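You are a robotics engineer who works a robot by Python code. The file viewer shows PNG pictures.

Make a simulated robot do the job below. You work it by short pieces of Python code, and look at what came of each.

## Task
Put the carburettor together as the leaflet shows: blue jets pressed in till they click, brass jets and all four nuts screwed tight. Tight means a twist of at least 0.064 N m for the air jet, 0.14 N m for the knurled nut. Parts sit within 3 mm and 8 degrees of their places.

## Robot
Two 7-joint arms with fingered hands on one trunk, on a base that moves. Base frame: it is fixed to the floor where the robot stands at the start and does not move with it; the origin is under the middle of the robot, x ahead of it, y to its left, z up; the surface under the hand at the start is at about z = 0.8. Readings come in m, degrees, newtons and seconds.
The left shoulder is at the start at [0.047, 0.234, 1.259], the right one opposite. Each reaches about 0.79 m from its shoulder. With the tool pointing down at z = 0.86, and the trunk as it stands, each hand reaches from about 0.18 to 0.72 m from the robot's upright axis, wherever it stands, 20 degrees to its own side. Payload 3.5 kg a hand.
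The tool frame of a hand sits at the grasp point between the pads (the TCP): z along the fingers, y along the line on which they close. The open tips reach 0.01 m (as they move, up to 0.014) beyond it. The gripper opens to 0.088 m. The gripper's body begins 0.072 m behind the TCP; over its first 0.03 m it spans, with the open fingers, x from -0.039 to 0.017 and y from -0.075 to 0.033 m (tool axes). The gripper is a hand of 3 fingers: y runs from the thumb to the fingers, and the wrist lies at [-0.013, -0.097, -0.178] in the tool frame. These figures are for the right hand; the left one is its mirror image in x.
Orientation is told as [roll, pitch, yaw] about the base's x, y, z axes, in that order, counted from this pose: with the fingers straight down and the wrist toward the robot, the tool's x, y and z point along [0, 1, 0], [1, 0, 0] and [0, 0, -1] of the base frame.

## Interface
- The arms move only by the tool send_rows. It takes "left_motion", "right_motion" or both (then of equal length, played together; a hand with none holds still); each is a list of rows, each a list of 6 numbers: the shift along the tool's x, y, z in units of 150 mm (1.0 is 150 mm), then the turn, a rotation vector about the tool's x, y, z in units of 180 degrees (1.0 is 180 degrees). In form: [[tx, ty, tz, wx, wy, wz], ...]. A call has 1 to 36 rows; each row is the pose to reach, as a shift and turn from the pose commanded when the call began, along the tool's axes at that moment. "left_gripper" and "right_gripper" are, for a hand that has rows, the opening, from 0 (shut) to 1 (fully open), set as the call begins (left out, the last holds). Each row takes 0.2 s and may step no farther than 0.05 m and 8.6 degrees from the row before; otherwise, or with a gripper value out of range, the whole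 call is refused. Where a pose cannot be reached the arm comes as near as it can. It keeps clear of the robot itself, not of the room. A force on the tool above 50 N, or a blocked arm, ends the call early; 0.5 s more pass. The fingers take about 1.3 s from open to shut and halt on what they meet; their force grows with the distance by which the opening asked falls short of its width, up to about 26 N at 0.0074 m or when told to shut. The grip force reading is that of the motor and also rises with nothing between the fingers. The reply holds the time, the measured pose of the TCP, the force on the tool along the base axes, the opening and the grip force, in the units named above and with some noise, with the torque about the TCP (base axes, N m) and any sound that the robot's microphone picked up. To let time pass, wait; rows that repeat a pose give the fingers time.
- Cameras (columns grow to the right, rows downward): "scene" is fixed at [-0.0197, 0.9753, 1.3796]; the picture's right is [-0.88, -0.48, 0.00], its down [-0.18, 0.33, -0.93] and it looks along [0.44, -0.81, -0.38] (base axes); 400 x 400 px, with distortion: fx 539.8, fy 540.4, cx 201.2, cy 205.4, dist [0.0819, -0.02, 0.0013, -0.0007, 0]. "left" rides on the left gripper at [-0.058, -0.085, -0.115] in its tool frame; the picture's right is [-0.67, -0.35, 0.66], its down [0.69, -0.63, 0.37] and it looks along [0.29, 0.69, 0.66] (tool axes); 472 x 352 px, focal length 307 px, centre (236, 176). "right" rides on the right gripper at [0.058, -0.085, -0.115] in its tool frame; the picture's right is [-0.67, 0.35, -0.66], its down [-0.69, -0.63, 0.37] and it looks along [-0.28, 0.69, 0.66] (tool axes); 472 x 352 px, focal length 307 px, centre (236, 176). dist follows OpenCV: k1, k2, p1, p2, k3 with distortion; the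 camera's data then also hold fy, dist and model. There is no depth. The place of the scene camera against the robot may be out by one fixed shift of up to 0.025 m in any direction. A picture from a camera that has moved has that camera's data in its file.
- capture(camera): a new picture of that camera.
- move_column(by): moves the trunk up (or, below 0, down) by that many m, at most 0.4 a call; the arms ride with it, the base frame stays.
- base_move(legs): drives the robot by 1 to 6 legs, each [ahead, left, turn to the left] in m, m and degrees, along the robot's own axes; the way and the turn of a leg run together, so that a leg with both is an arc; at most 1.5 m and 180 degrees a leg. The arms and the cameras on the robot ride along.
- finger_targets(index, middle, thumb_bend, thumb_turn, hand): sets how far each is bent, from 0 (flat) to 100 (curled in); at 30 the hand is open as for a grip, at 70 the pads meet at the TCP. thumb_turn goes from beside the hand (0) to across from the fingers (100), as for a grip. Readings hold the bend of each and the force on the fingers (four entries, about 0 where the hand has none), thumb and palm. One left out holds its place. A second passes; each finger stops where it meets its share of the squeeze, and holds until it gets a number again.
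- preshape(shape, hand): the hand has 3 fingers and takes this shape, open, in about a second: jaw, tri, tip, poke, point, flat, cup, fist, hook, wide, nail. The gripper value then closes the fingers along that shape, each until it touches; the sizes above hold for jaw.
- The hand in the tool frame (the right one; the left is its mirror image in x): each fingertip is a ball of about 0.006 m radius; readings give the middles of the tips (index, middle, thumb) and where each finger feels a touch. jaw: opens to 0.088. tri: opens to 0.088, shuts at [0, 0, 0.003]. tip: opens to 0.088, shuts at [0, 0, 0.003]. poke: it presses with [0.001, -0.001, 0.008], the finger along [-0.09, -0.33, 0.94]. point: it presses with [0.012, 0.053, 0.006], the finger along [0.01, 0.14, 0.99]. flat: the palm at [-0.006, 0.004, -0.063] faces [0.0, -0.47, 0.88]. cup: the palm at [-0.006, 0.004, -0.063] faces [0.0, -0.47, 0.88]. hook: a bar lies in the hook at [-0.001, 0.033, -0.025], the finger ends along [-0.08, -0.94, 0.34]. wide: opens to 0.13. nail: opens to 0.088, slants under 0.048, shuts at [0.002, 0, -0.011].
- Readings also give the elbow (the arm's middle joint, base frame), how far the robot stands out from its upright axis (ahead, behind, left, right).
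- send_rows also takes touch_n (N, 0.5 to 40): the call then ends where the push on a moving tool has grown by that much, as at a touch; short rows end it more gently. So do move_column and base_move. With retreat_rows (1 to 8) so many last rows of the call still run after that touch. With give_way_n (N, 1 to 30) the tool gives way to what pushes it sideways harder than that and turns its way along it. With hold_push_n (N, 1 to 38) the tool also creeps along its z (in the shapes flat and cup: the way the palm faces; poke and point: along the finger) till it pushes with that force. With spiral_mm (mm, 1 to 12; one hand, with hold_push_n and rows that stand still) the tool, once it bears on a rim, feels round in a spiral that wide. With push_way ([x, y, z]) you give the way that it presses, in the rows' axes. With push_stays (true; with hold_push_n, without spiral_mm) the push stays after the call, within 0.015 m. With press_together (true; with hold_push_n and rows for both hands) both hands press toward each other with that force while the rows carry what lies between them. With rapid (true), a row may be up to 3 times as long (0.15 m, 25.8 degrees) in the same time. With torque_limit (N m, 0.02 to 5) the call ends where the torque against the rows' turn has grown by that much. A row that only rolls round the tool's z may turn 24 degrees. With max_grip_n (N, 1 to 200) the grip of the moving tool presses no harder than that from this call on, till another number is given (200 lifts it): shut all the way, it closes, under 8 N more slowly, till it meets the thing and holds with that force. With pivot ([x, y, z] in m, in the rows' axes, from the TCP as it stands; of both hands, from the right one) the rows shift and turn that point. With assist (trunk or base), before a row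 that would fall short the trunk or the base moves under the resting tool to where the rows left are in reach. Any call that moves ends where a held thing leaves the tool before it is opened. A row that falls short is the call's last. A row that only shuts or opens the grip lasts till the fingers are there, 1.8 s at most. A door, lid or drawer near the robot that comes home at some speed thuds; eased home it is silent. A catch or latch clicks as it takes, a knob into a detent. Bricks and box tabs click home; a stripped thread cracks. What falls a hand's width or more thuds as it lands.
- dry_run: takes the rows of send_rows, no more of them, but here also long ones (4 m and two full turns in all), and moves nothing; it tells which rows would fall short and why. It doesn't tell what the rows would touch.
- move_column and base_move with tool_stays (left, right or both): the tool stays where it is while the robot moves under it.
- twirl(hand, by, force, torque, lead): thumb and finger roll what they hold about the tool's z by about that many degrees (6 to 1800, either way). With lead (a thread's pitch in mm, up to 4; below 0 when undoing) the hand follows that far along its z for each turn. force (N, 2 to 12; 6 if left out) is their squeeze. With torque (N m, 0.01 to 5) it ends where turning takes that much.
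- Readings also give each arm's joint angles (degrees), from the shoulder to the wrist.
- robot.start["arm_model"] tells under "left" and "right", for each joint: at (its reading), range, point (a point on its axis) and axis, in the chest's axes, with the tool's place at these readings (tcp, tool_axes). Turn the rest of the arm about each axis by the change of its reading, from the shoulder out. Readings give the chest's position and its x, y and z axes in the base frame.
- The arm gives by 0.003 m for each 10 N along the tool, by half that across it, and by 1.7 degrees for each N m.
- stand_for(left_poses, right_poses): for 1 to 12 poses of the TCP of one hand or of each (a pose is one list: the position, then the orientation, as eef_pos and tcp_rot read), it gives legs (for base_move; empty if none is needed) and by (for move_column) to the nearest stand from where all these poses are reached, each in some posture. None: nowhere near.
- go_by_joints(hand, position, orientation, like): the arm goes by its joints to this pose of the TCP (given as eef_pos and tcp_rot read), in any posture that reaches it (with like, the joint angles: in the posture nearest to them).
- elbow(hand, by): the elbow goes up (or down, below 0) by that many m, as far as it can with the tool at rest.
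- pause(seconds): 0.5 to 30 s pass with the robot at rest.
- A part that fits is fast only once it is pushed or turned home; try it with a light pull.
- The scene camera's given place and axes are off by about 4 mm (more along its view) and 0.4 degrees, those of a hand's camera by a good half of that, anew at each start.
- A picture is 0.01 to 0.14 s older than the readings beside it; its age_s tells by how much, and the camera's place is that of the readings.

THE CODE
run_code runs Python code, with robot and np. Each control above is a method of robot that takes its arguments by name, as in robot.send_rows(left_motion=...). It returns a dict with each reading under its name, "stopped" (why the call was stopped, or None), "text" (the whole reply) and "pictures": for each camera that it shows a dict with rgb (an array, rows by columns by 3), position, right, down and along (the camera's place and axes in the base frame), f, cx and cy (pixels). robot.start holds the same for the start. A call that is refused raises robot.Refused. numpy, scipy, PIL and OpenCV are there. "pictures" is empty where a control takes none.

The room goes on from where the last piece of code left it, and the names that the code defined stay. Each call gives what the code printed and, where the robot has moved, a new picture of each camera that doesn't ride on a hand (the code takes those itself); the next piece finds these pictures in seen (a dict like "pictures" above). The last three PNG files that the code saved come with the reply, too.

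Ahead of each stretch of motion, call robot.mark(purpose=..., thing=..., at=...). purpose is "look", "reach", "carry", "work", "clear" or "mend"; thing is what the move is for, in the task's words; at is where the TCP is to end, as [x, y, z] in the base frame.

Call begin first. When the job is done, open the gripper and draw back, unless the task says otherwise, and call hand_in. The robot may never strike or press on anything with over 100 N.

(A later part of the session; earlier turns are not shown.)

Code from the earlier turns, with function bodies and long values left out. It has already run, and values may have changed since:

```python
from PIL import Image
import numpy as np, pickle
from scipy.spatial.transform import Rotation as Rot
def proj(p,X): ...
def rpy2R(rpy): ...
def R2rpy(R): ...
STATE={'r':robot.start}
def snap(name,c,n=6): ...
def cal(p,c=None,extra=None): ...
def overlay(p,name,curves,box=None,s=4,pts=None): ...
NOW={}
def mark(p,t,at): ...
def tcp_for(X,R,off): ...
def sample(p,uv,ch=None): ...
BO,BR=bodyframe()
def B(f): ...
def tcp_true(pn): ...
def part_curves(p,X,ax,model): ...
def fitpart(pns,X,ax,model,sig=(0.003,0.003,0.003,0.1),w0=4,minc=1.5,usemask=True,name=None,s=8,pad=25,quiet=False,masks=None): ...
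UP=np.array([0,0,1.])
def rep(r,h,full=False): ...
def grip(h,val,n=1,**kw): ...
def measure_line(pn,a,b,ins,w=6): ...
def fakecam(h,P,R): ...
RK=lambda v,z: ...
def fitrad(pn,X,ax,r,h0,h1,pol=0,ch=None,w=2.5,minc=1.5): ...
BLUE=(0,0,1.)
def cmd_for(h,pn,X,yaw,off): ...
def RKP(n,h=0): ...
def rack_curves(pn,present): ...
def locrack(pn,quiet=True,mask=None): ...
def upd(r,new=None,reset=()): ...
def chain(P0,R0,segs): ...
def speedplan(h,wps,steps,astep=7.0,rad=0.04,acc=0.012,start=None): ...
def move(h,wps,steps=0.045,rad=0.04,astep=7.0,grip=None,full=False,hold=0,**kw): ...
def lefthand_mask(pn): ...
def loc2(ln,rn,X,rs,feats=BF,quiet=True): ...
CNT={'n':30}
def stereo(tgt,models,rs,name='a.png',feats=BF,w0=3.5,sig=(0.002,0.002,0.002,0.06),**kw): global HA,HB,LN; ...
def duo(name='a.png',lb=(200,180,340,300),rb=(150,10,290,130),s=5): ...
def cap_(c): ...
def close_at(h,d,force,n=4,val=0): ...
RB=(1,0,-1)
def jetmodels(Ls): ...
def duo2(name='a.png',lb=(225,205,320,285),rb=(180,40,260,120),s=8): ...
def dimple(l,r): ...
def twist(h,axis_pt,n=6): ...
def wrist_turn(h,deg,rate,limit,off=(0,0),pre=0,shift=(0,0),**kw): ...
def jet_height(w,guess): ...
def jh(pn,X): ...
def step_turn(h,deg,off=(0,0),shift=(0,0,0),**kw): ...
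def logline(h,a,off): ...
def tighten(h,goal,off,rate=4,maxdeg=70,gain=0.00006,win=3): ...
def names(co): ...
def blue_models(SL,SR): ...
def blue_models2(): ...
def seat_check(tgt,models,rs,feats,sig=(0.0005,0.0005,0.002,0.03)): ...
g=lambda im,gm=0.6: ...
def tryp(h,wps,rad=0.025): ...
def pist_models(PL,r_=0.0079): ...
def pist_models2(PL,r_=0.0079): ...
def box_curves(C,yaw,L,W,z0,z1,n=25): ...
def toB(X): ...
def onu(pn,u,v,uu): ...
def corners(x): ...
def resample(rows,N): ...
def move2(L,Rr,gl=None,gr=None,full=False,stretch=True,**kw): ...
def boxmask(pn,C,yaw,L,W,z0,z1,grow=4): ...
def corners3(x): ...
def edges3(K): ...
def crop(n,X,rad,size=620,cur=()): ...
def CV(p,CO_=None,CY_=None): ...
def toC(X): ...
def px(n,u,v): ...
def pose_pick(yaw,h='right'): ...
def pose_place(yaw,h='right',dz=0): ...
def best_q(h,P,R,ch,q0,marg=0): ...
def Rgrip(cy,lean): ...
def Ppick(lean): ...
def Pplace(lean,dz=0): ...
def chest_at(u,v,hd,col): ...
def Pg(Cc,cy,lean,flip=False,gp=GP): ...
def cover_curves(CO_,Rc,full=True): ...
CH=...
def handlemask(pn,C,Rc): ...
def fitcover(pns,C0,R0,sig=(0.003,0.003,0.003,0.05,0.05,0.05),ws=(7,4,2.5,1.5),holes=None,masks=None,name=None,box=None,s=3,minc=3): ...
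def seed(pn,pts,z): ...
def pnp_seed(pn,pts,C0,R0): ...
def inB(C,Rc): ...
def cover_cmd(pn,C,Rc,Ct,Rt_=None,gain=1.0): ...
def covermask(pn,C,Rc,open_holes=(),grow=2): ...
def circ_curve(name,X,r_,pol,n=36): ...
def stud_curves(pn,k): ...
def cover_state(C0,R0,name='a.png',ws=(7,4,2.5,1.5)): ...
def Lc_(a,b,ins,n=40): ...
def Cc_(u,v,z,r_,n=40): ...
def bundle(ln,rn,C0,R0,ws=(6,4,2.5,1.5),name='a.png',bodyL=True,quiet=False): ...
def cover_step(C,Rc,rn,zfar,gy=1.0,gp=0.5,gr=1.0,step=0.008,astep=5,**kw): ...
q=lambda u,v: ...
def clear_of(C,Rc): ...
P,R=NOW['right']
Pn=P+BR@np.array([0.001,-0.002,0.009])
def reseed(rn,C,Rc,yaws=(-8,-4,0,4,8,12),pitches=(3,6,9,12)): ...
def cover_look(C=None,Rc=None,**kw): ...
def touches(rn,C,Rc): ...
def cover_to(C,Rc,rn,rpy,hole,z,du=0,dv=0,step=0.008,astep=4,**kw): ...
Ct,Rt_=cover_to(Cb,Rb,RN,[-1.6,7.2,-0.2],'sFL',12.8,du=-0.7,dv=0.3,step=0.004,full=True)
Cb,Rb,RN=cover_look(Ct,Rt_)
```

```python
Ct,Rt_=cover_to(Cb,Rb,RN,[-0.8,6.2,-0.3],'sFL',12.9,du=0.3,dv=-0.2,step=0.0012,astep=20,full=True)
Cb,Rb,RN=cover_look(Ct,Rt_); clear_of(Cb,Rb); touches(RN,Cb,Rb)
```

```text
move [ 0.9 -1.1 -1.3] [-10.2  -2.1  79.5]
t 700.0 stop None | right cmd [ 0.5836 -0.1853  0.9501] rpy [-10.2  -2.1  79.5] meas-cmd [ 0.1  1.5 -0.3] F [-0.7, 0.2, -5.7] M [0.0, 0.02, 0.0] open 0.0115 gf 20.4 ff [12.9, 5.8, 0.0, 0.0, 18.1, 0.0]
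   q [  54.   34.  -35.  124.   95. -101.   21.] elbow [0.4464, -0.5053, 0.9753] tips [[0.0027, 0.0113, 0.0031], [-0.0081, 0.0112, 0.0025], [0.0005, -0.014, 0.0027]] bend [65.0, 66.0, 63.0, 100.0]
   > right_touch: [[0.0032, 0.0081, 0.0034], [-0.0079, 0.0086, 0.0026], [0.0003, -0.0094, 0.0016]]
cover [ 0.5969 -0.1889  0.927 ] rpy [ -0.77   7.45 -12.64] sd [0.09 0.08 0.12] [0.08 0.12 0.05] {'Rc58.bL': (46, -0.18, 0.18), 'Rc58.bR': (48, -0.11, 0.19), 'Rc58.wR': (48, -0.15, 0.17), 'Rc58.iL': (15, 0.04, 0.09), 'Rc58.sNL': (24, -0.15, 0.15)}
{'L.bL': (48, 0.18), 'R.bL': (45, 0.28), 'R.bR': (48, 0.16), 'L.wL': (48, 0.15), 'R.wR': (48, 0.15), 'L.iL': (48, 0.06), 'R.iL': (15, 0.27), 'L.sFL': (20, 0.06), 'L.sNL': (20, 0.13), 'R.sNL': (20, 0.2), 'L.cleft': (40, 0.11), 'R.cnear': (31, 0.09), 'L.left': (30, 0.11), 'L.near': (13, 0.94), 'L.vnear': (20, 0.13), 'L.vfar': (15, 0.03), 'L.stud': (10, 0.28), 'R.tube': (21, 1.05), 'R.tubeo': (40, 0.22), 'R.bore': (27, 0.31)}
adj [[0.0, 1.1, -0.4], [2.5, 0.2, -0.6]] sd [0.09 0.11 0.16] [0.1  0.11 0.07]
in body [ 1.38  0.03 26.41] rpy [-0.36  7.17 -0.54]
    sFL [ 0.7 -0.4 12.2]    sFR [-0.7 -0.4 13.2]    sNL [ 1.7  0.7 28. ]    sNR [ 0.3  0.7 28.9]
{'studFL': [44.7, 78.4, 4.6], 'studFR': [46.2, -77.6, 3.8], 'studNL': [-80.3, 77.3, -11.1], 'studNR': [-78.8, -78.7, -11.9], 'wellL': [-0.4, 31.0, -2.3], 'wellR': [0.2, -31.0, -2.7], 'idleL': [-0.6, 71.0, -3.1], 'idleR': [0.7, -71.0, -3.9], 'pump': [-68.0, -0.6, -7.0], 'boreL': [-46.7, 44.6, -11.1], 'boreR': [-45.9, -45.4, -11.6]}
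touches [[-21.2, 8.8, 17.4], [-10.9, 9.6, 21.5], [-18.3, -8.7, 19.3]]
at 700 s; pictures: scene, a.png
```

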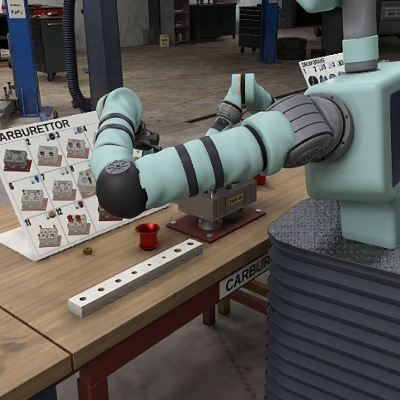

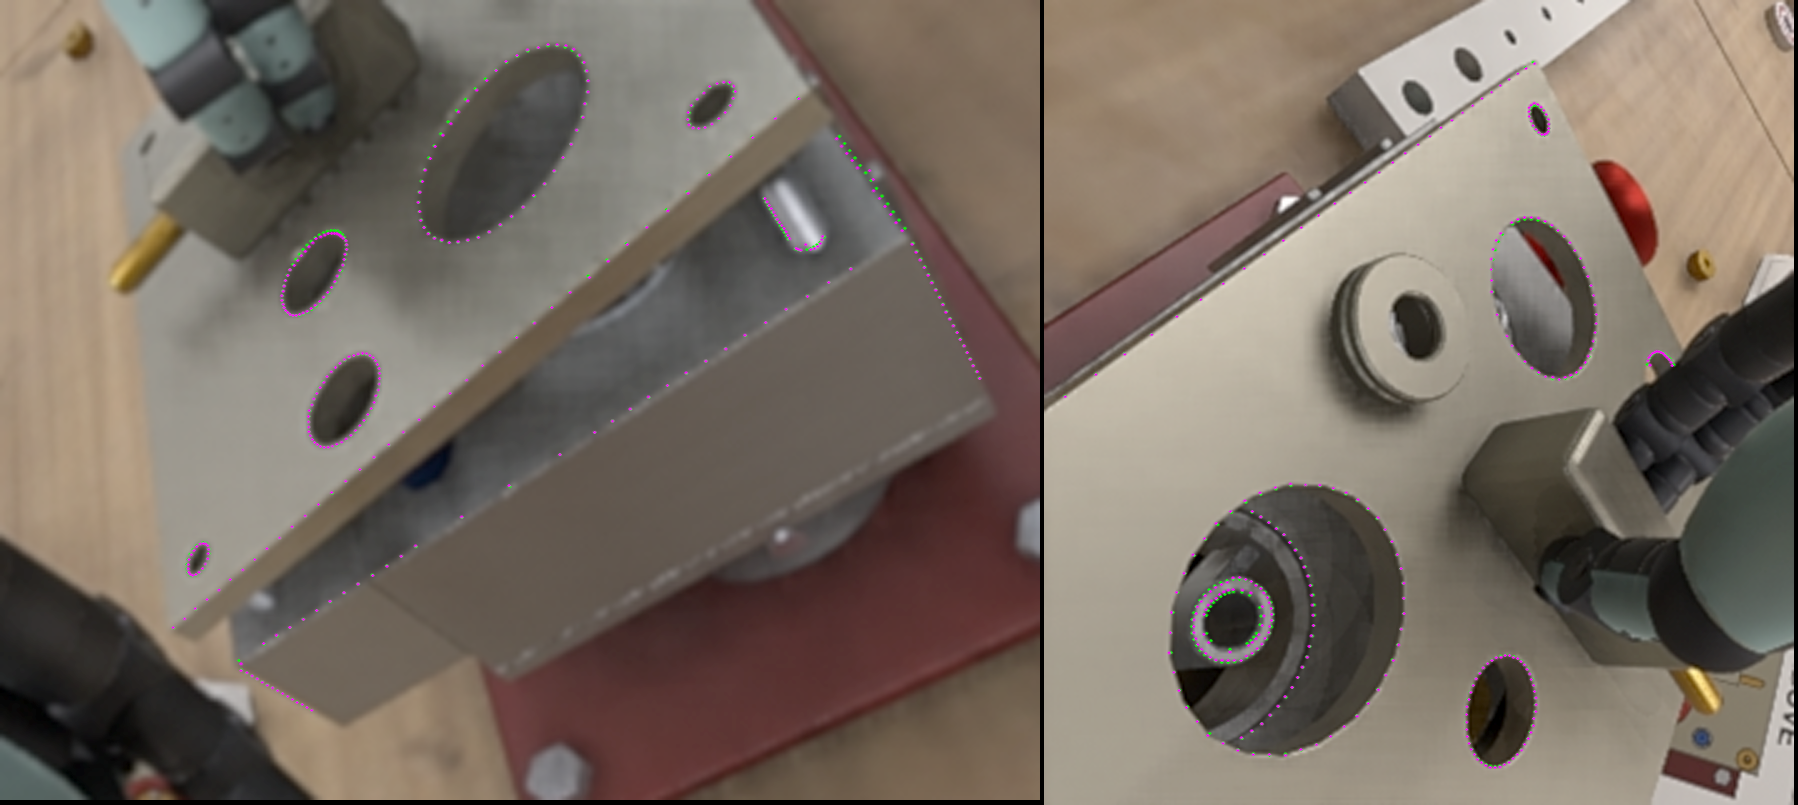

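```python
Ct,Rt_=cover_to(Cb,Rb,RN,[0,2.8,-0.1],(46,0),7.5,du=-0.1,dv=-0.1,step=0.003,astep=14,touch_n=6,full=True)
Cb,Rb,RN=cover_look(); clear_of(Cb,Rb); touches(RN,Cb,Rb)
```

```text
move [ -2.8  -0.3 -10. ] [-14.6  -2.3  80. ]
t 701.3 stop None | right cmd [ 0.5808 -0.185   0.9402] rpy [-14.6  -2.3  80. ] meas-cmd [ 1.   0.3 -0.2] F [0.0, 0.2, -6.5] M [0.03, -0.03, 0.02] open 0.0109 gf 20.0 ff [12.7, 5.5, 0.1, 0.0, 18.1, 0.1]
   q [  52.   33.  -35.  126.   89. -100.   19.] elbow [0.442, -0.5097, 0.9629] tips [[0.0027, 0.0113, 0.0031], [-0.0099, 0.0108, 0.0027], [0.0005, -0.014, 0.0027]] bend [65.0, 65.0, 63.0, 100.0]
   > right_touch: [[0.0032, 0.0085, 0.003], [-0.0098, 0.0083, 0.0027], [-0.0002, -0.0098, 0.002]]
seed 39.6 in body [-3.24 -1.27 18.31] rpy [-0.  5.  0.]
cover [ 0.5962 -0.1891  0.918 ] rpy [ -0.57   4.78 -12.48] sd [0.09 0.08 0.12] [0.08 0.1  0.05] {'Rc59.bL': (48, -0.14, 0.15), 'Rc59.bR': (48, -0.12, 0.19), 'Rc59.wR': (48, -0.07, 0.19), 'Rc59.iL': (18, 0.01, 0.07), 'Rc59.sNL': (24, -0.24, 0.24)}
{'L.bL': (46, 0.15), 'R.bL': (48, 0.23), 'R.bR': (48, 0.17), 'L.wL': (45, 0.14), 'R.wR': (48, 0.15), 'L.iL': (46, 0.09), 'R.iL': (18, 0.2), 'L.sFL': (15, 0.29), 'L.sNL': (20, 0.1), 'R.sNL': (20, 0.19), 'L.cleft': (40, 0.1), 'R.cnear': (31, 0.14), 'L.left': (38, 0.09), 'L.near': (6, 0.73), 'L.vnear': (20, 0.04), 'L.vfar': (15, 0.04), 'L.stud': (7, 0.34), 'R.tube': (32, 0.45), 'R.tubeo': (40, 0.42), 'R.bore': (16, 0.42)}
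adj [[-0.1, 1.3, -0.1], [2.4, 0.6, -0.2]] sd [0.09 0.11 0.14] [0.1  0.11 0.07]
in body [ 0.48  0.08 17.8 ] rpy [-0.22  4.59 -0.34]
    sFL [ 0.1 -0.2  5.9]    sFR [-0.7 -0.2  6.4]    sNL [ 0.5  0.5 15.9]    sNR [-0.3  0.5 16.5]
{'studFL': [45.0, 78.2, 11.1], 'studFR': [45.9, -77.8, 10.6], 'studNL': [-80.6, 77.5, 1.0], 'studNR': [-79.7, -78.5, 0.5], 'wellL': [-0.5, 30.9, 6.3], 'wellR': [-0.2, -31.1, 6.1], 'idleL': [-0.7, 70.9, 5.4], 'idleR': [0.2, -71.1, 4.9], 'pump': [-68.4, -0.5, 4.7], 'boreL': [-47.2, 44.7, -0.4], 'boreR': [-46.7, -45.3, -0.7]}
touches [[-21.8, 9.2, 17.7], [-9.6, 9.4, 22.1], [-18.1, -9.0, 19.0]]
at 701 s; pictures: scene, a.png
```

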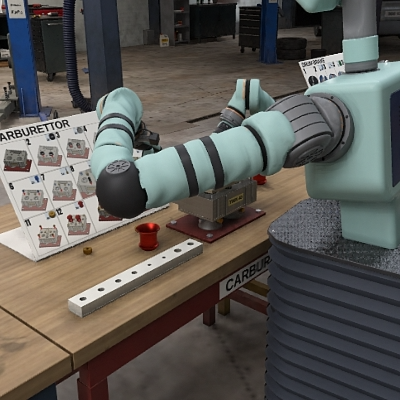

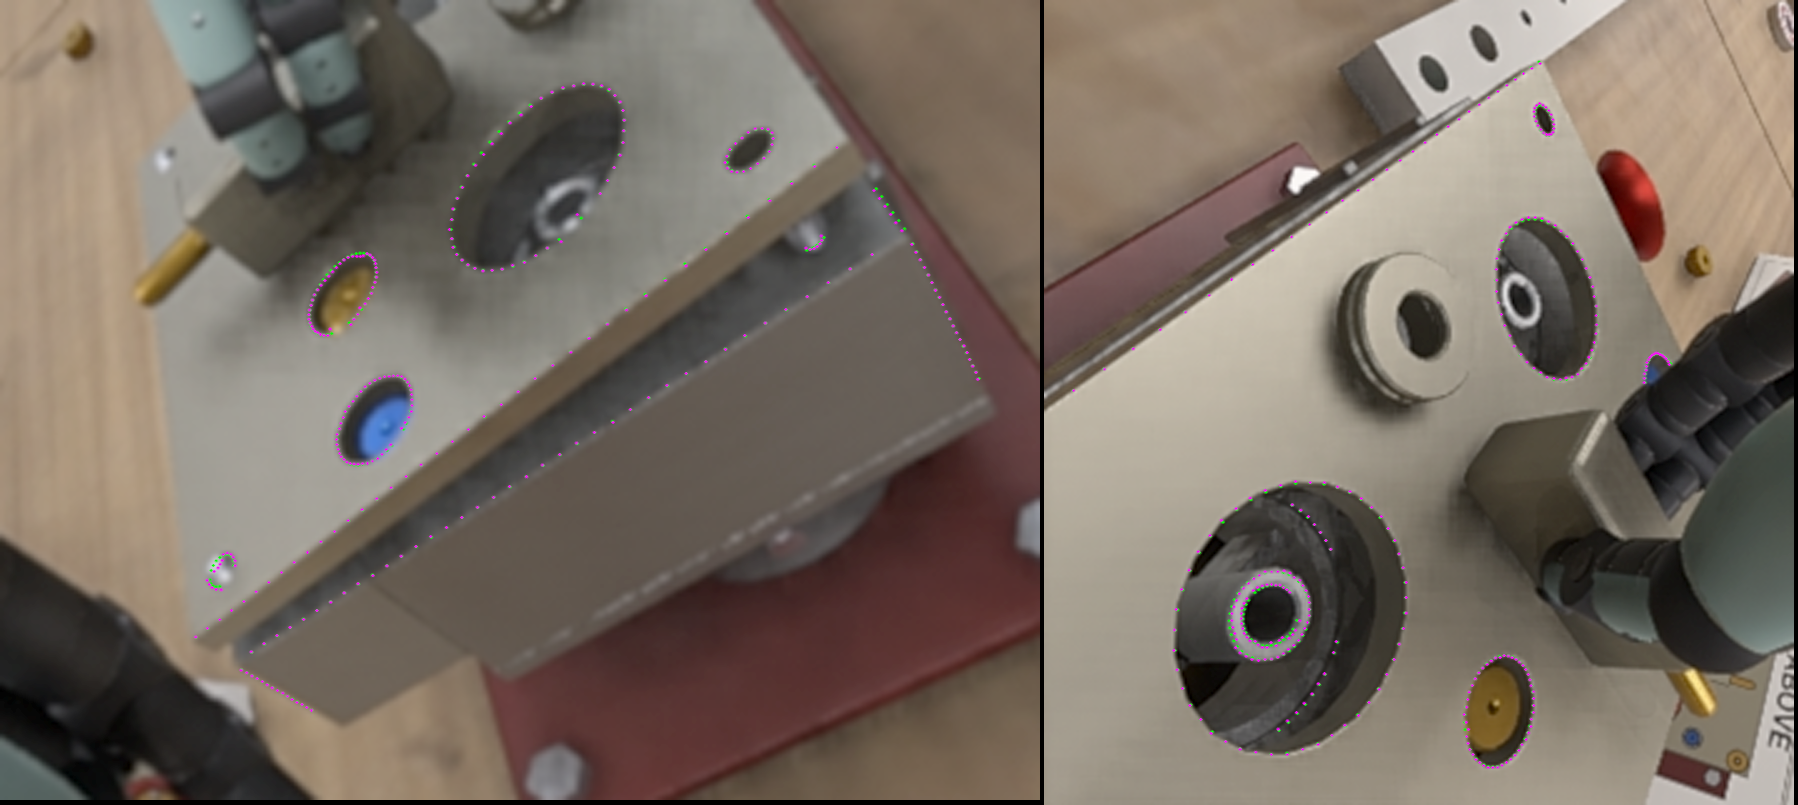

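```python
Ct,Rt_=cover_to(Cb,Rb,RN,[0,1.2,-0.1],(-17,0),-3.5,du=-0.6,dv=-0.1,step=0.003,astep=14,touch_n=8.5,full=True)
Cb,Rb,RN=cover_look(B((0,0,8.3)),BR); touches(RN,Cb,Rb)
```

```text
move [ -2.2  -0.4 -14.7] [-18.   -2.3  80.4]
t 703.3 stop stopped in row 6 (right hand): the force on the tool changed by as much as was asked; the commanded pose now lies on the row's line, as far along as the tool got | right cmd [ 0.5789 -0.1845  0.9288] rpy [-17.4  -2.4  80.3] meas-cmd [0. 0. 0.] F [0.1, 0.6, -1.7] M [0.08, -0.04, 0.03] open 0.0077 gf 20.1 ff [11.5, 5.4, 0.0, 0.0, 16.6, 0.0]
   q [ 49.  33. -36. 128.  84. -99.  17.] elbow [0.4284, -0.5098, 0.9505] tips [[0.0045, 0.0076, 0.0019], [-0.0095, 0.0099, 0.0035], [0.0001, -0.0101, 0.0019]] bend [68.0, 67.0, 66.0, 100.0]
   > right_touch: [[0.0046, 0.0084, 0.0036], [-0.0101, 0.0081, 0.0074], [-0.0004, -0.0102, 0.0017]]
   > stopped in row 6 (right hand): the force on the tool changed by as much as was asked; the commanded pose now lies on the row's line, as far along as the tool got
cover [ 0.597  -0.1894  0.9074] rpy [ -0.09   0.07 -12.04] sd [0.11 0.09 0.13] [0.09 0.14 0.06] {'Rc60.bL': (47, -0.14, 0.15), 'Rc60.bR': (48, -0.19, 0.26), 'Rc60.wR': (37, -0.26, 0.27), 'Rc60.iL': (18, -0.04, 0.12), 'Rc60.sNL': (20, -0.26, 0.4)}
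{'L.bL': (48, 0.17), 'R.bL': (48, 0.31), 'R.bR': (48, 0.19), 'L.wL': (37, 0.2), 'R.wR': (36, 0.16), 'L.iL': (38, 0.06), 'R.iL': (18, 0.19), 'L.sFL': (11, 0.55), 'L.sFR': (16, 0.18), 'L.sNL': (12, 0.5), 'R.sNL': (18, 0.36), 'L.cleft': (40, 0.13), 'R.cnear': (31, 0.17), 'L.vnear': (20, 0.11), 'L.vfar': (14, 0.03), 'R.tube': (39, 0.14), 'R.tubeo': (31, 0.32)}
adj [[-0.0, 1.2, 0.6], [1.7, 0.3, 0.8]] sd [0.13 0.16 0.27] [0.1  0.13 0.09]
in body [ 0.65 -0.51  8.17] rpy [ 0.22 -0.22  0.07]
    sFL [ 0.6 -0.4  0.6]    sFR [ 0.8 -0.4  0. ]    sNL [ 0.6 -0.6  0.2]    sNR [ 0.8 -0.6 -0.4]
touches [[-23.8, 8.6, 18.0], [-8.6, 8.9, 18.8], [-18.8, -9.9, 20.6]]
at 703 s; pictures: scene, a.png
```

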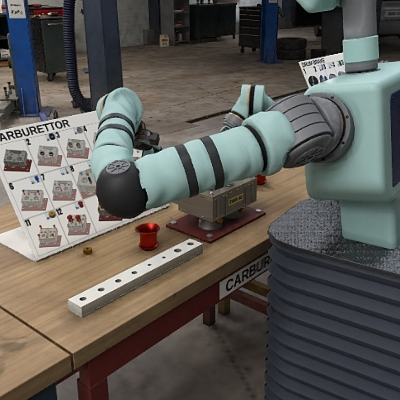

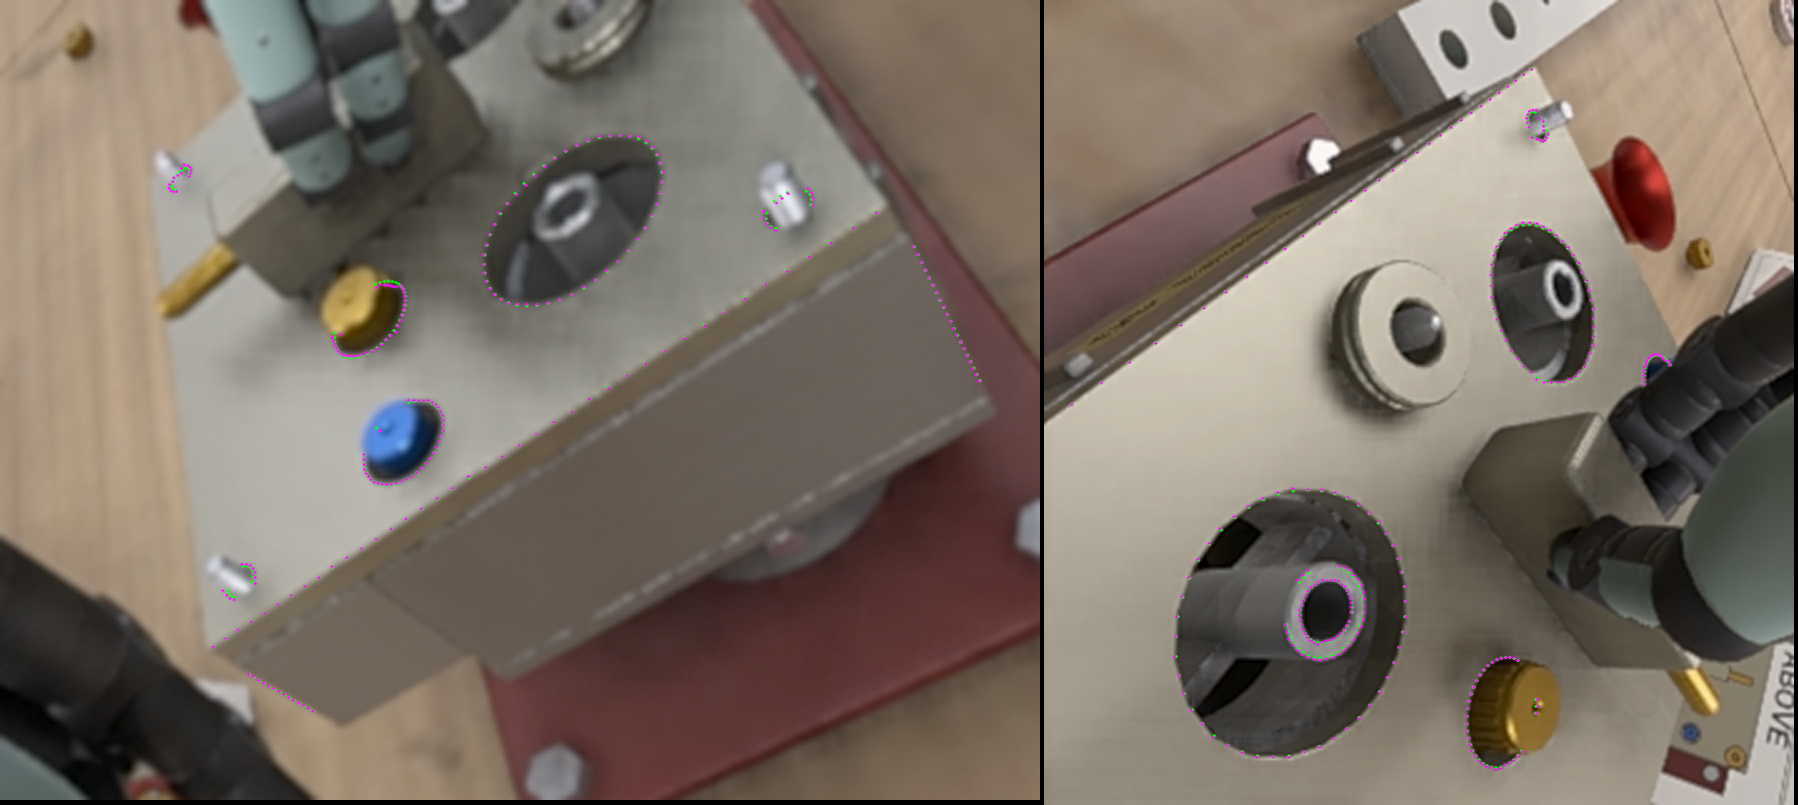

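```python
mark('clear','cover',NOW['right'][0]+[0,0,0.05])
r=grip('right',0.40,2)
NUT={'nut1':np.array([0.7426,0.1209,0.7993]),'nut2':np.array([0.7074,-0.0306,0.7993]),'nut3':np.array([0.5528,-0.3712,0.7993]),'nut4':np.array([0.6724,-0.7029,0.7993])}
def nut_model(H=0.0135,r_=0.0105): return [('c',r_,H,100,260,-1,RB),('c',r_,H,-70,70,-1,(1.,0,0)),('c',0.0031,H,0,360,1),('c',r_,0,-70,70,1,BLUE)]
snap('L83','left'); snap('R83','right')
ims=[]
for k,n in (('nut2','L81'),('nut2','L60'),('nut2','L58'),('nut3','R50'),('nut3','R64'),('nut1','L60'),('nut1','R70'),('nut1','Rc60')):
    p=cal(n); uv=proj(p,NUT[k])[0]; print(k,n,np.round(uv))
    if 12<uv[0]<460 and 12<uv[1]<340: ims.append(crop(n,NUT[k]+[0,0,0.007],0.022,400,[c[0] for c in part_curves(p,NUT[k],UP,nut_model())]))
ims+=[ims[0]*0]*(8-len(ims)); Image.fromarray(g(np.vstack([np.hstack(ims[:4]),np.hstack(ims[4:8])]),0.7)).save('a.png')
```

```text
t 704.8 stop None | right cmd [ 0.5789 -0.1845  0.9288] rpy [-17.4  -2.4  80.3] meas-cmd [ 0.2 -0.  -0.5] F [-0.8, 0.5, -0.2] M [0.0, -0.04, -0.03] open 0.0355 gf 0.1 ff [0.0, 0.0, 0.0, 0.1, 0.0, 0.1]
   q [ 49.  33. -36. 128.  84. -99.  16.] elbow [0.4284, -0.5098, 0.9505] tips [[0.0048, 0.025, 0.0047], [-0.0092, 0.0243, 0.0024], [0.0, -0.024, 0.0016]] bend [54.0, 54.0, 53.0, 100.0]
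   > right_mean force: [-0.02, 0.07, 0.13]
nut2 L81 [308. 204.]
L81 (285, 181) 10.0
nut2 L60 [193. 162.]
L60 (168, 139) 10.0
nut2 L58 [246.  46.]
L58 (217, 17) 8.333
nut3 R50 [103. 259.]
R50 (81, 232) 8.0
nut3 R64 [103. 259.]
R64 (81, 232) 8.0
nut1 L60 [132. 300.]
L60 (105, 278) 9.524
nut1 R70 [269. 109.]
R70 (258, 92) 14.286
nut1 Rc60 [257. 133.]
Rc60 (247, 118) 15.385
at 705 s; pictures: scene, a.png
```

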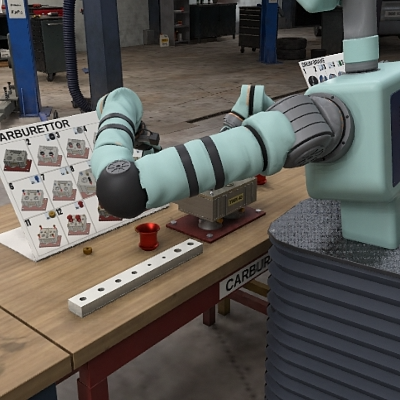

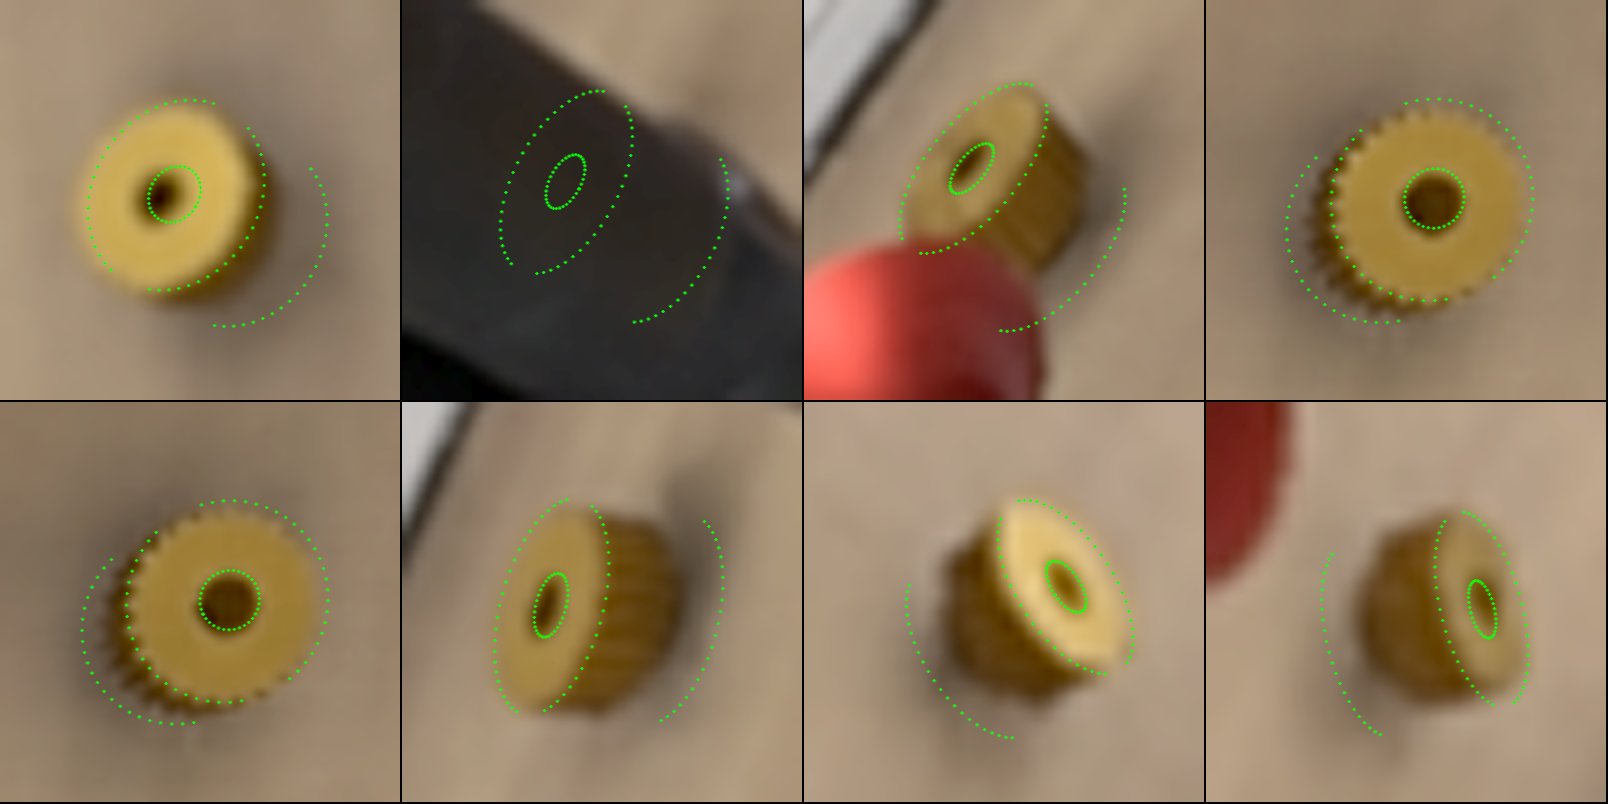

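```python
def reachscan(h,k,yaws,via):
    P,R=NOW[h]; out=[]
    for y0 in yaws:
        T=B(k)+[0,0,0.0205]
        wps=[(P+[0,0,0.04],R)]+via+[(T+[0,0,0.03],y0),(T,y0),(T,y0-30),(T,y0-55)]
        n,t=tryp(h,wps,0.005); out.append((y0,'ok' if 'every row' in t else t[t.find('(')+1:][:60]))
    print(h,k,out)
reachscan('right','studNR',(100,115,130,140),[(NUT['nut3']+[0,0,0.1],90),(NUT['nut3']+[0,0,0.012],90),(NUT['nut3']+[0,0,0.14],100)])
reachscan('right','studFR',(40,60,80),[(np.array([0.65,-0.55,0.93]),20),(NUT['nut4']+[0,0,0.012],0),(np.array([0.65,-0.55,0.95]),20)])
reachscan('left','studNL',(-60,-75,-90),[(NUT['nut2']+[0,0,0.1],-80),(NUT['nut2']+[0,0,0.012],-80),(NUT['nut2']+[0,0,0.14],-80)])
reachscan('left','studFL',(-20,-40,-60),[(NUT['nut1']+[0,0,0.1],-50),(NUT['nut1']+[0,0,0.012],-50),(NUT['nut1']+[0,0,0.14],-50)])
print(toB(NUT['nut1']),toB(NUT['nut2']),toB(NUT['nut3']),toB(np.array([0.635,0.033,0.857])),toB(np.array([0.7255,-0.2025,0.8])))
```

```text
right studNR [(100, 'row 16: joint 4, 6 at its end (1 is at the shoulder); short '), (115, 'ok'), (130, 'ok'), (140, 'ok')]
right studFR [(40, 'ok'), (60, 'ok'), (80, 'ok')]
left studNL [(-60, 'ok'), (-75, 'ok'), (-90, 'ok')]
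left studFL [(-20, 'ok'), (-40, 'ok'), (-60, 'ok')]
[  76.3743  332.0549 -100.0415] [  73.4161  176.5476 -100.0415] [  -7.0518 -188.7392 -100.0415] [-10.6171 223.719  -42.3415] [126.8331  12.1583 -99.3415]
at 705 s; pictures: scene
```

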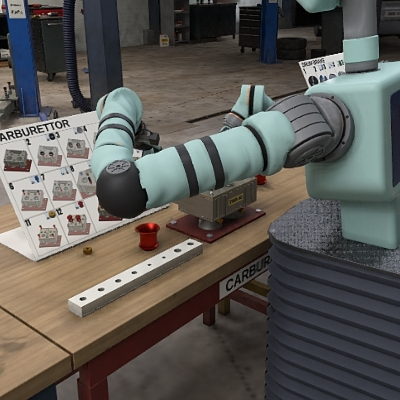

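```python
OFFN={'left':np.array([-0.0006,-0.001,0.003]),'right':np.array([0.0,-0.001,0.003])}; HG=0.0095
TL=tcp_for(NUT['nut2']+[0,0,HG],-95,OFFN['left']); TR=tcp_for(NUT['nut3']+[0,0,HG],80,OFFN['right'])
mark('reach','knurled nuts',TR)
P,R=NOW['right']
r=move2(([(TL+[0,0,0.09],-92),(TL+[0,0,0.03],-95)],[0.03,0.02],7,0.03),([(P+[0,0,0.04],R),(np.r_[TR[:2]+[0,0.03],0.965],80),(TR+[0,0,0.075],80),(TR+[0,0,0.035],80)],[0.02,0.045,0.035,0.02],7,0.03),gl=0.38,full=True)
r=upd(robot.preshape(shape='tip',hand='right')); rep(r,'right',True)
snap('L84','left'); snap('R84','right')
def nut_model(H=0.0135,r_=0.0099): return [('c',r_,H,100,260,-1,RB),('c',r_-0.0002,H,-70,70,-1,(1.,0,0)),('c',0.0029,H,0,360,1)]
XL,_=fitpart(['L84'],NUT['nut2'],UP,nut_model(),sig=(0.003,0.003,0.0007,0.001),name='a.png',w0=6); XR,_=fitpart(['R84'],NUT['nut3'],UP,nut_model(),sig=(0.003,0.003,0.0007,0.001),name='b.png',w0=6)
print((XL-NUT['nut2'])*1e3,(XR-NUT['nut3'])*1e3)
Image.fromarray(np.hstack([overlay('L84',None,[],s=1.8),overlay('R84',None,[],s=1.8)])).save('c.png')
```

```text
t 708.6 stop None | left cmd [ 0.7075 -0.032   0.8417] rpy [ -0.   0. -95.] meas-cmd [-1.6 -1.3 -0.5] F [0.5, 0.4, 0.5] M [0.02, 0.01, -0.04] open 0.0315 gf 0.1 ff [0.1, 0.0, 0.0, 0.0, 0.0, 0.0]
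   q [ 53.  46. -40.  87. 116. -87. -28.] elbow [0.5032, 0.2471, 1.0027] tips [[-0.0005, 0.0226, 0.0038], [0.0082, -0.0035, -0.0395], [-0.0003, -0.0237, 0.0019]] bend [54.0, 93.0, 55.0, 100.0]
t 708.6 stop None | right cmd [ 0.5529 -0.3694  0.8465] rpy [ 0.  0. 80.] meas-cmd [-0.1  2.  -0.9] F [-0.3, -0.5, 0.3] M [-0.03, -0.01, 0.02] open 0.0354 gf 0.1 ff [0.0, 0.0, 0.1, 0.1, 0.0, 0.1]
   q [ 24.  50. -16. 118. 112. -98. -13.] elbow [0.3063, -0.6011, 0.9477] tips [[0.0048, 0.025, 0.0047], [-0.0092, 0.0243, 0.0024], [0.0, -0.024, 0.0016]] bend [54.0, 54.0, 53.0, 100.0]
t 709.5 stop None | right cmd [ 0.5529 -0.3694  0.8465] rpy [ 0.  0. 80.] meas-cmd [-0.1  2.  -0.9] F [0.1, -0.3, 0.1] M [-0.04, -0.05, -0.01] open 0.0831 gf 0.0 ff [0.0, 0.1, 0.0, 0.0, 0.0, 0.1]
   q [ 24.  50. -16. 118. 112. -98. -13.] elbow [0.3063, -0.6011, 0.9477] tips [[0.0001, 0.0492, 0.0022], [-0.0085, -0.0035, -0.0344], [0.0, -0.0493, 0.0022]] bend [31.0, 90.0, 33.0, 98.0]
part [ 0.7078 -0.0296  0.7995] tilt [-0.  0.] sd [0.21 0.33 0.55] [0.06 0.06] [(17, -0.12), (18, 0.13), (26, -0.22)]
part [ 0.5505 -0.3713  0.7993] tilt [-0. -0.] sd [0.27 0.27 0.54] [0.06 0.06] [(24, -0.01), (22, 0.22), (21, -0.26)]
[0.3727 1.0083 0.1886] [-2.2859 -0.1279 -0.0158]
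at 710 s; pictures: scene, a.png, b.png, c.png
```

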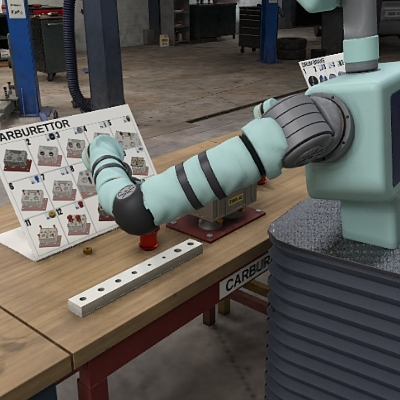

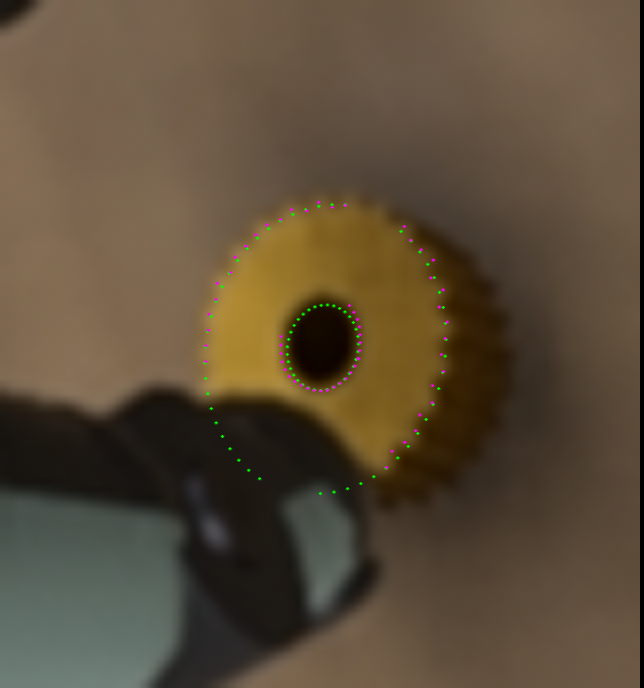

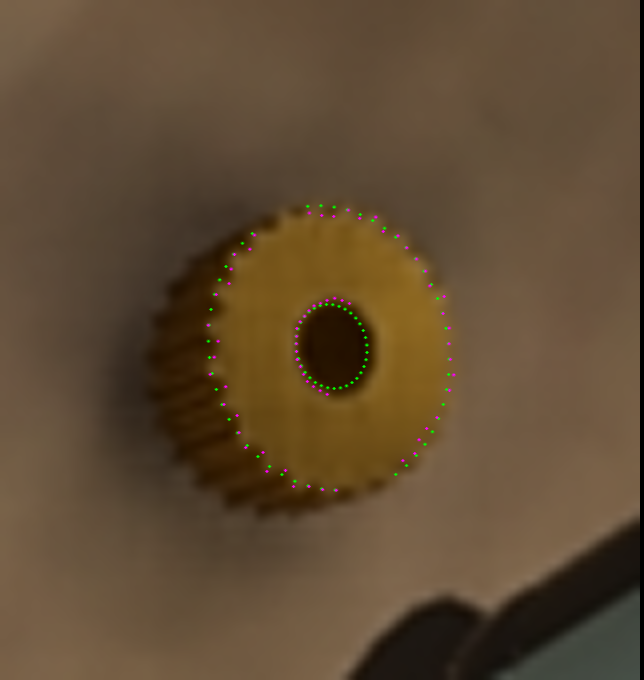

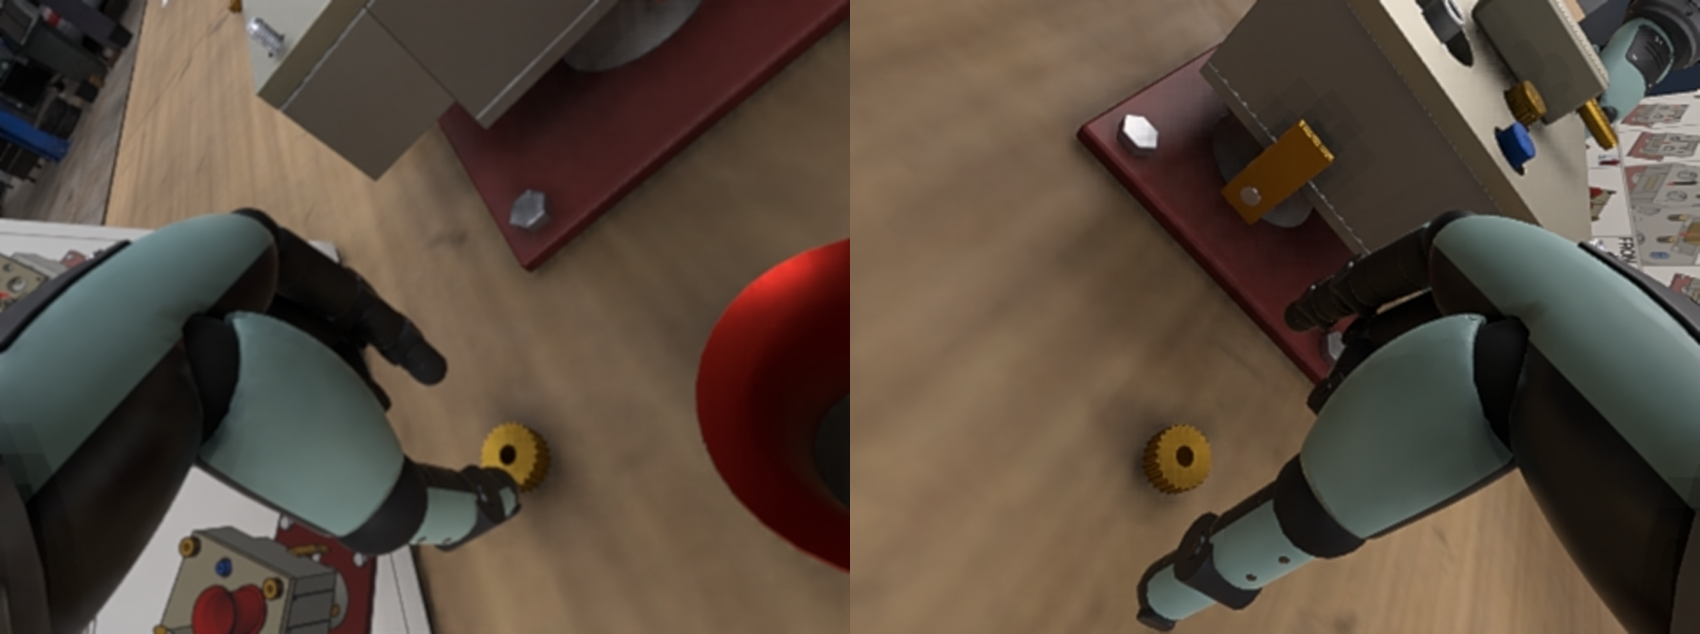

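```python
def nut_model(H=0.0135,r_=0.0099): return [('c',r_,H,100,260,-1,RB),('c',r_-0.0002,H,-70,70,-1,(1.,0,0)),('c',0.0032,H,0,360,1)]
def aim(h,pn,X,yaw,off,k=0.3):
    Pt,Rt=tcp_true(pn); Pc,Rc=cmd_for(h,pn,X,yaw,off); return Pc+k*(Pt-NOW[h][0]),Rc
PLc,RLc=aim('left','L84',XL+[0,0,HG+0.0005],-95,OFFN['left']); PRc,RRc=aim('right','R84',XR+[0,0,HG+0.0005],80,OFFN['right'])
r=move2(([(PLc+[0,0,0.012],RLc),(PLc,RLc)],[0.012,0.007],7,0.005),([(PRc+[0,0,0.012],RRc),(PRc,RRc)],[0.012,0.007],7,0.005),gr=0.38,full=True)
snap('L85','left'); snap('R85','right')
XL,_=fitpart(['L85'],XL,UP,nut_model(),sig=(0.003,0.003,0.0007,0.001),name='a.png',w0=6); XR,_=fitpart(['R85'],XR,UP,nut_model(),sig=(0.003,0.003,0.0007,0.001),name='b.png',w0=6)
DD={}
for h,n,X in (('left','L85',XL),('right','R85',XR)):
    Pt,Rt=tcp_true(n); DD[h]=Rt.T@(X+[0,0,HG]-Pt)-OFFN[h]; print(h,'off in tool',np.round(DD[h]*1e3,2))
```

```text
t 711.0 stop None | left cmd [ 0.7093 -0.0295  0.8125] rpy [  0.   0. -95.] meas-cmd [-1.4  0.7  0.2] F [0.3, 0.2, 0.0] M [-0.01, 0.04, -0.02] open 0.0315 gf 0.0 ff [0.1, 0.0, 0.0, 0.0, 0.1, 0.1]
   q [ 51.  44. -40.  84. 114. -85. -32.] elbow [0.4955, 0.2385, 0.99] tips [[-0.0005, 0.0226, 0.0038], [0.0082, -0.0035, -0.0395], [-0.0003, -0.0237, 0.0019]] bend [54.0, 93.0, 55.0, 100.0]
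t 711.0 stop None | right cmd [ 0.5518 -0.3715  0.8125] rpy [-0.  -0.1 80. ] meas-cmd [ 0.7 -0.9 -0.6] F [-1.1, -0.3, 0.7] M [0.02, 0.02, 0.0] open 0.032 gf 0.0 ff [0.0, 0.0, 0.1, 0.0, 0.1, 0.0]
   q [ 21.  46. -15. 114. 108. -98. -18.] elbow [0.2941, -0.5863, 0.9286] tips [[-0.0005, 0.021, 0.0027], [-0.008, -0.0035, -0.0399], [-0.0004, -0.0225, 0.0015]] bend [56.0, 93.0, 55.0, 100.0]
part [ 0.7079 -0.0295  0.8   ] tilt [-0.  0.] sd [0.23 0.39 0.5 ] [0.06 0.06] [(12, -0.12), (21, 0.11), (36, -0.24)]
part [ 0.5507 -0.3742  0.7999] tilt [-0. -0.] sd [0.34 0.35 0.55] [0.06 0.06] [(13, -0.18), (22, 0.17), (36, -0.19)]
left off in tool [0.33 2.12 0.07]
right off in tool [ 1.28 -0.15 -0.39]
at 711 s; pictures: scene, a.png, b.png
```

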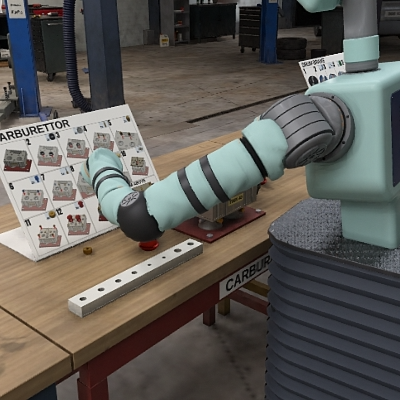

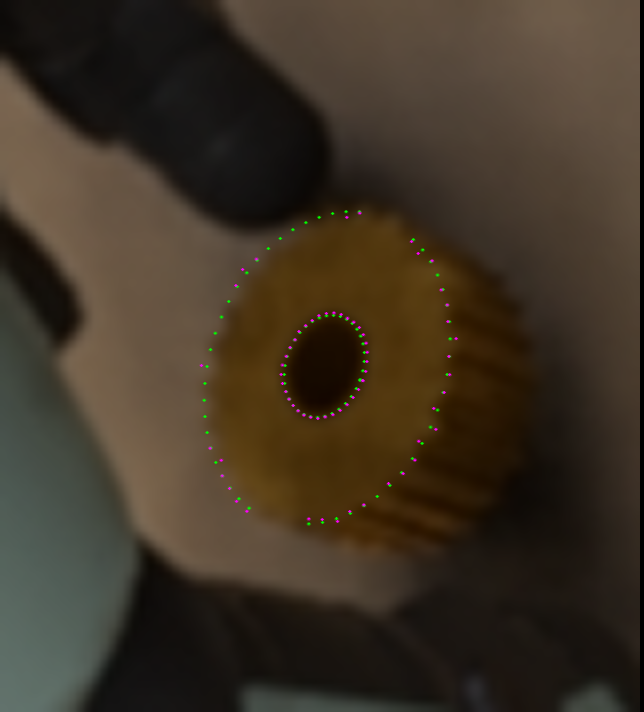

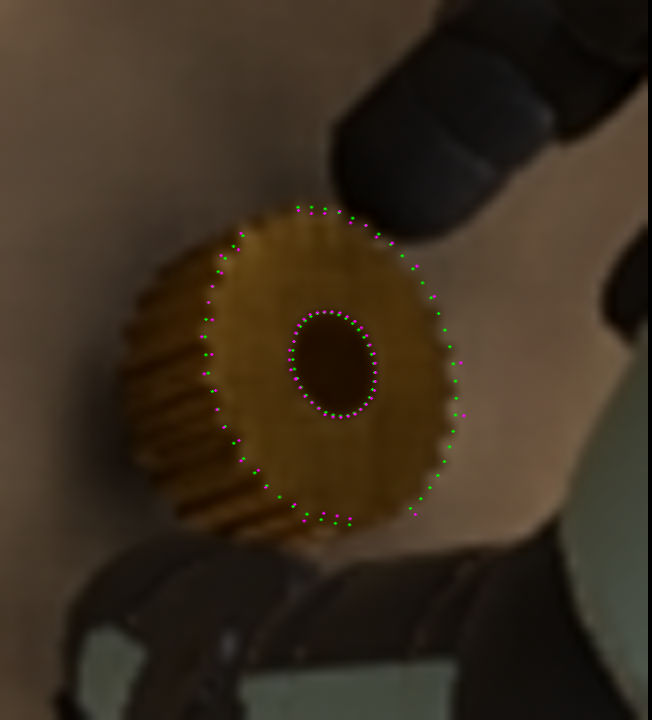

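```python
def both_rows(dl,dr,n,gl=None,gr=None,**kw):
    a={}; new={}
    for h,d in (('left',dl),('right',dr)):
        a[h+'_motion']=[[float(x) for x in np.r_[np.array(d)/0.15,0,0,0]]]*n; P,R=NOW[h]; new[h]=(P+R@np.array(d),R)
    if gl is not None: a['left_gripper']=float(gl)
    if gr is not None: a['right_gripper']=float(gr)
    r=robot.send_rows(**a,**kw); upd(r,new)
    for h in new: rep(r,h,True)
    return r
r=both_rows([0.0002,0.0014,0],[0.0009,0,-0.0003],5,0,0,max_grip_n=7)
snap('L86','left'); snap('R86','right'); HN={}
for h,n,X in (('left','L86',XL),('right','R86',XR)):
    Y,_=fitpart([n],X,UP,nut_model()[1:],sig=(0.003,0.003,0.0004,0.001),name='a.png' if h=='left' else 'b.png',w0=5,usemask=False); Pt,Rt=tcp_true(n); HN[h]=Rt.T@(Y-Pt); print(h,HN[h]*1e3)
assert STATE['r']['left_opening']>0.012 and STATE['r']['right_opening']>0.012
ST={'left':'studNL','right':'studFR'}; YW={'left':-78,'right':70}
TL=tcp_for(B('studNL')+[0,0,0.027],YW['left'],HN['left']); TR=tcp_for(B('studFR')+[0,0,0.027],YW['right'],HN['right'])
mark('carry','knurled nuts',TR-[0,0,0.01])
PL_,RL_=NOW['left']; PR_,RR_=NOW['right']
r=move2(([(PL_+[0,0,0.05],RL_),(PL_+[-0.005,0,0.145],-90),(np.r_[TL[:2],0.958],YW['left']),(TL,YW['left'])],[0.025,0.04,0.04,0.012],7,0.03),([(PR_+[0,0,0.05],RR_),(PR_+[0.003,0,0.145],78),(np.r_[TR[:2],0.958],YW['right']),(TR,YW['right'])],[0.025,0.04,0.04,0.012],7,0.03),full=True)
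snap('L87','left'); snap('R87','right')
Image.fromarray(np.hstack([overlay('L87',None,[],s=2),overlay('R87',None,[],s=2)])).save('c.png')
```

```text
t 712.5 stop None | left cmd [ 0.7093 -0.0308  0.8124] rpy [  0.   0. -95.] meas-cmd [-0.6  0.7 -0.7] F [0.1, 0.7, 0.5] M [0.0, -0.01, -0.01] open 0.0133 gf 7.2 ff [6.7, 0.1, 0.0, 0.0, 6.8, 0.1]
   q [ 51.  44. -40.  83. 114. -85. -32.] elbow [0.4958, 0.2382, 0.9893] tips [[-0.0005, 0.011, 0.0047], [0.0067, -0.0021, -0.0442], [0.0002, -0.0159, 0.0018]] bend [64.0, 96.0, 61.0, 100.0]
   > left_mean force: [-0.17, -0.1, 0.0]
   > left_touch: [[0.0001, 0.0075, 0.0036], -, [-0.0015, -0.0112, 0.0015]]
t 712.5 stop None | right cmd [ 0.5509 -0.3713  0.8128] rpy [-0.  -0.1 80. ] meas-cmd [ 1.4  0.3 -0.6] F [-1.2, 0.5, -0.4] M [0.01, 0.0, 0.01] open 0.0162 gf 7.1 ff [6.8, 0.0, 0.0, 0.1, 6.9, 0.0]
   q [ 21.  46. -15. 115. 108. -98. -18.] elbow [0.2932, -0.5883, 0.9304] tips [[0.0, 0.011, 0.0024], [-0.0078, -0.0036, -0.0437], [-0.0001, -0.0151, 0.0019]] bend [65.0, 95.0, 62.0, 100.0]
   > right_mean force: [0.0, 0.22, 0.18]
   > right_touch: [[0.0003, 0.0082, 0.0034], -, [0.0002, -0.0109, 0.0013]]
part [ 0.7086 -0.0271  0.8001] tilt [0. 0.] sd [0.17 0.29 0.37] [0.06 0.06] [(15, 0.1), (36, -0.15)]
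left [-0.4974 -2.2467 12.0396]
part [ 0.55   -0.3737  0.8   ] tilt [-0. -0.] sd [0.25 0.24 0.39] [0.06 0.06] [(15, 0.29), (36, -0.27)]
right [ 0.5222 -1.8227 11.8264]
t 715.6 stop None | left cmd [ 0.5373 -0.097   0.9385] rpy [ -0.  -0. -78.] meas-cmd [-2.2  0.8  0.5] F [0.5, -0.1, -0.3] M [-0.03, 0.05, 0.01] open 0.0133 gf 6.6 ff [6.7, 0.0, 0.1, 0.0, 6.6, 0.1]
   q [ 58.  57. -46. 137.  96. -81.  36.] elbow [0.4992, 0.2796, 1.0522] tips [[-0.0005, 0.011, 0.0047], [0.0077, -0.0033, -0.0499], [0.0002, -0.0159, 0.0018]] bend [64.0, 100.0, 61.0, 100.0]
   > left_touch: [[0.0, 0.0069, 0.0042], -, [-0.0013, -0.011, 0.003]]
t 715.6 stop None | right cmd [ 0.629  -0.2726  0.938 ] rpy [ 0.  -0.  70.1] meas-cmd [ 0.5 -0.9 -0.6] F [-0.6, 0.6, 0.6] M [0.05, 0.01, -0.01] open 0.0162 gf 7.0 ff [6.7, 0.0, 0.0, 0.0, 6.7, 0.0]
   q [ 52.  44. -28. 112. 107. -98.  14.] elbow [0.4279, -0.5589, 0.9983] tips [[0.0, 0.011, 0.0024], [-0.0072, -0.0022, -0.0493], [-0.0001, -0.0151, 0.0019]] bend [65.0, 100.0, 62.0, 100.0]
   > right_touch: [[0.0, 0.0078, 0.003], -, [0.0005, -0.0109, 0.0026]]
at 716 s; pictures: scene, a.png, b.png, c.png
```

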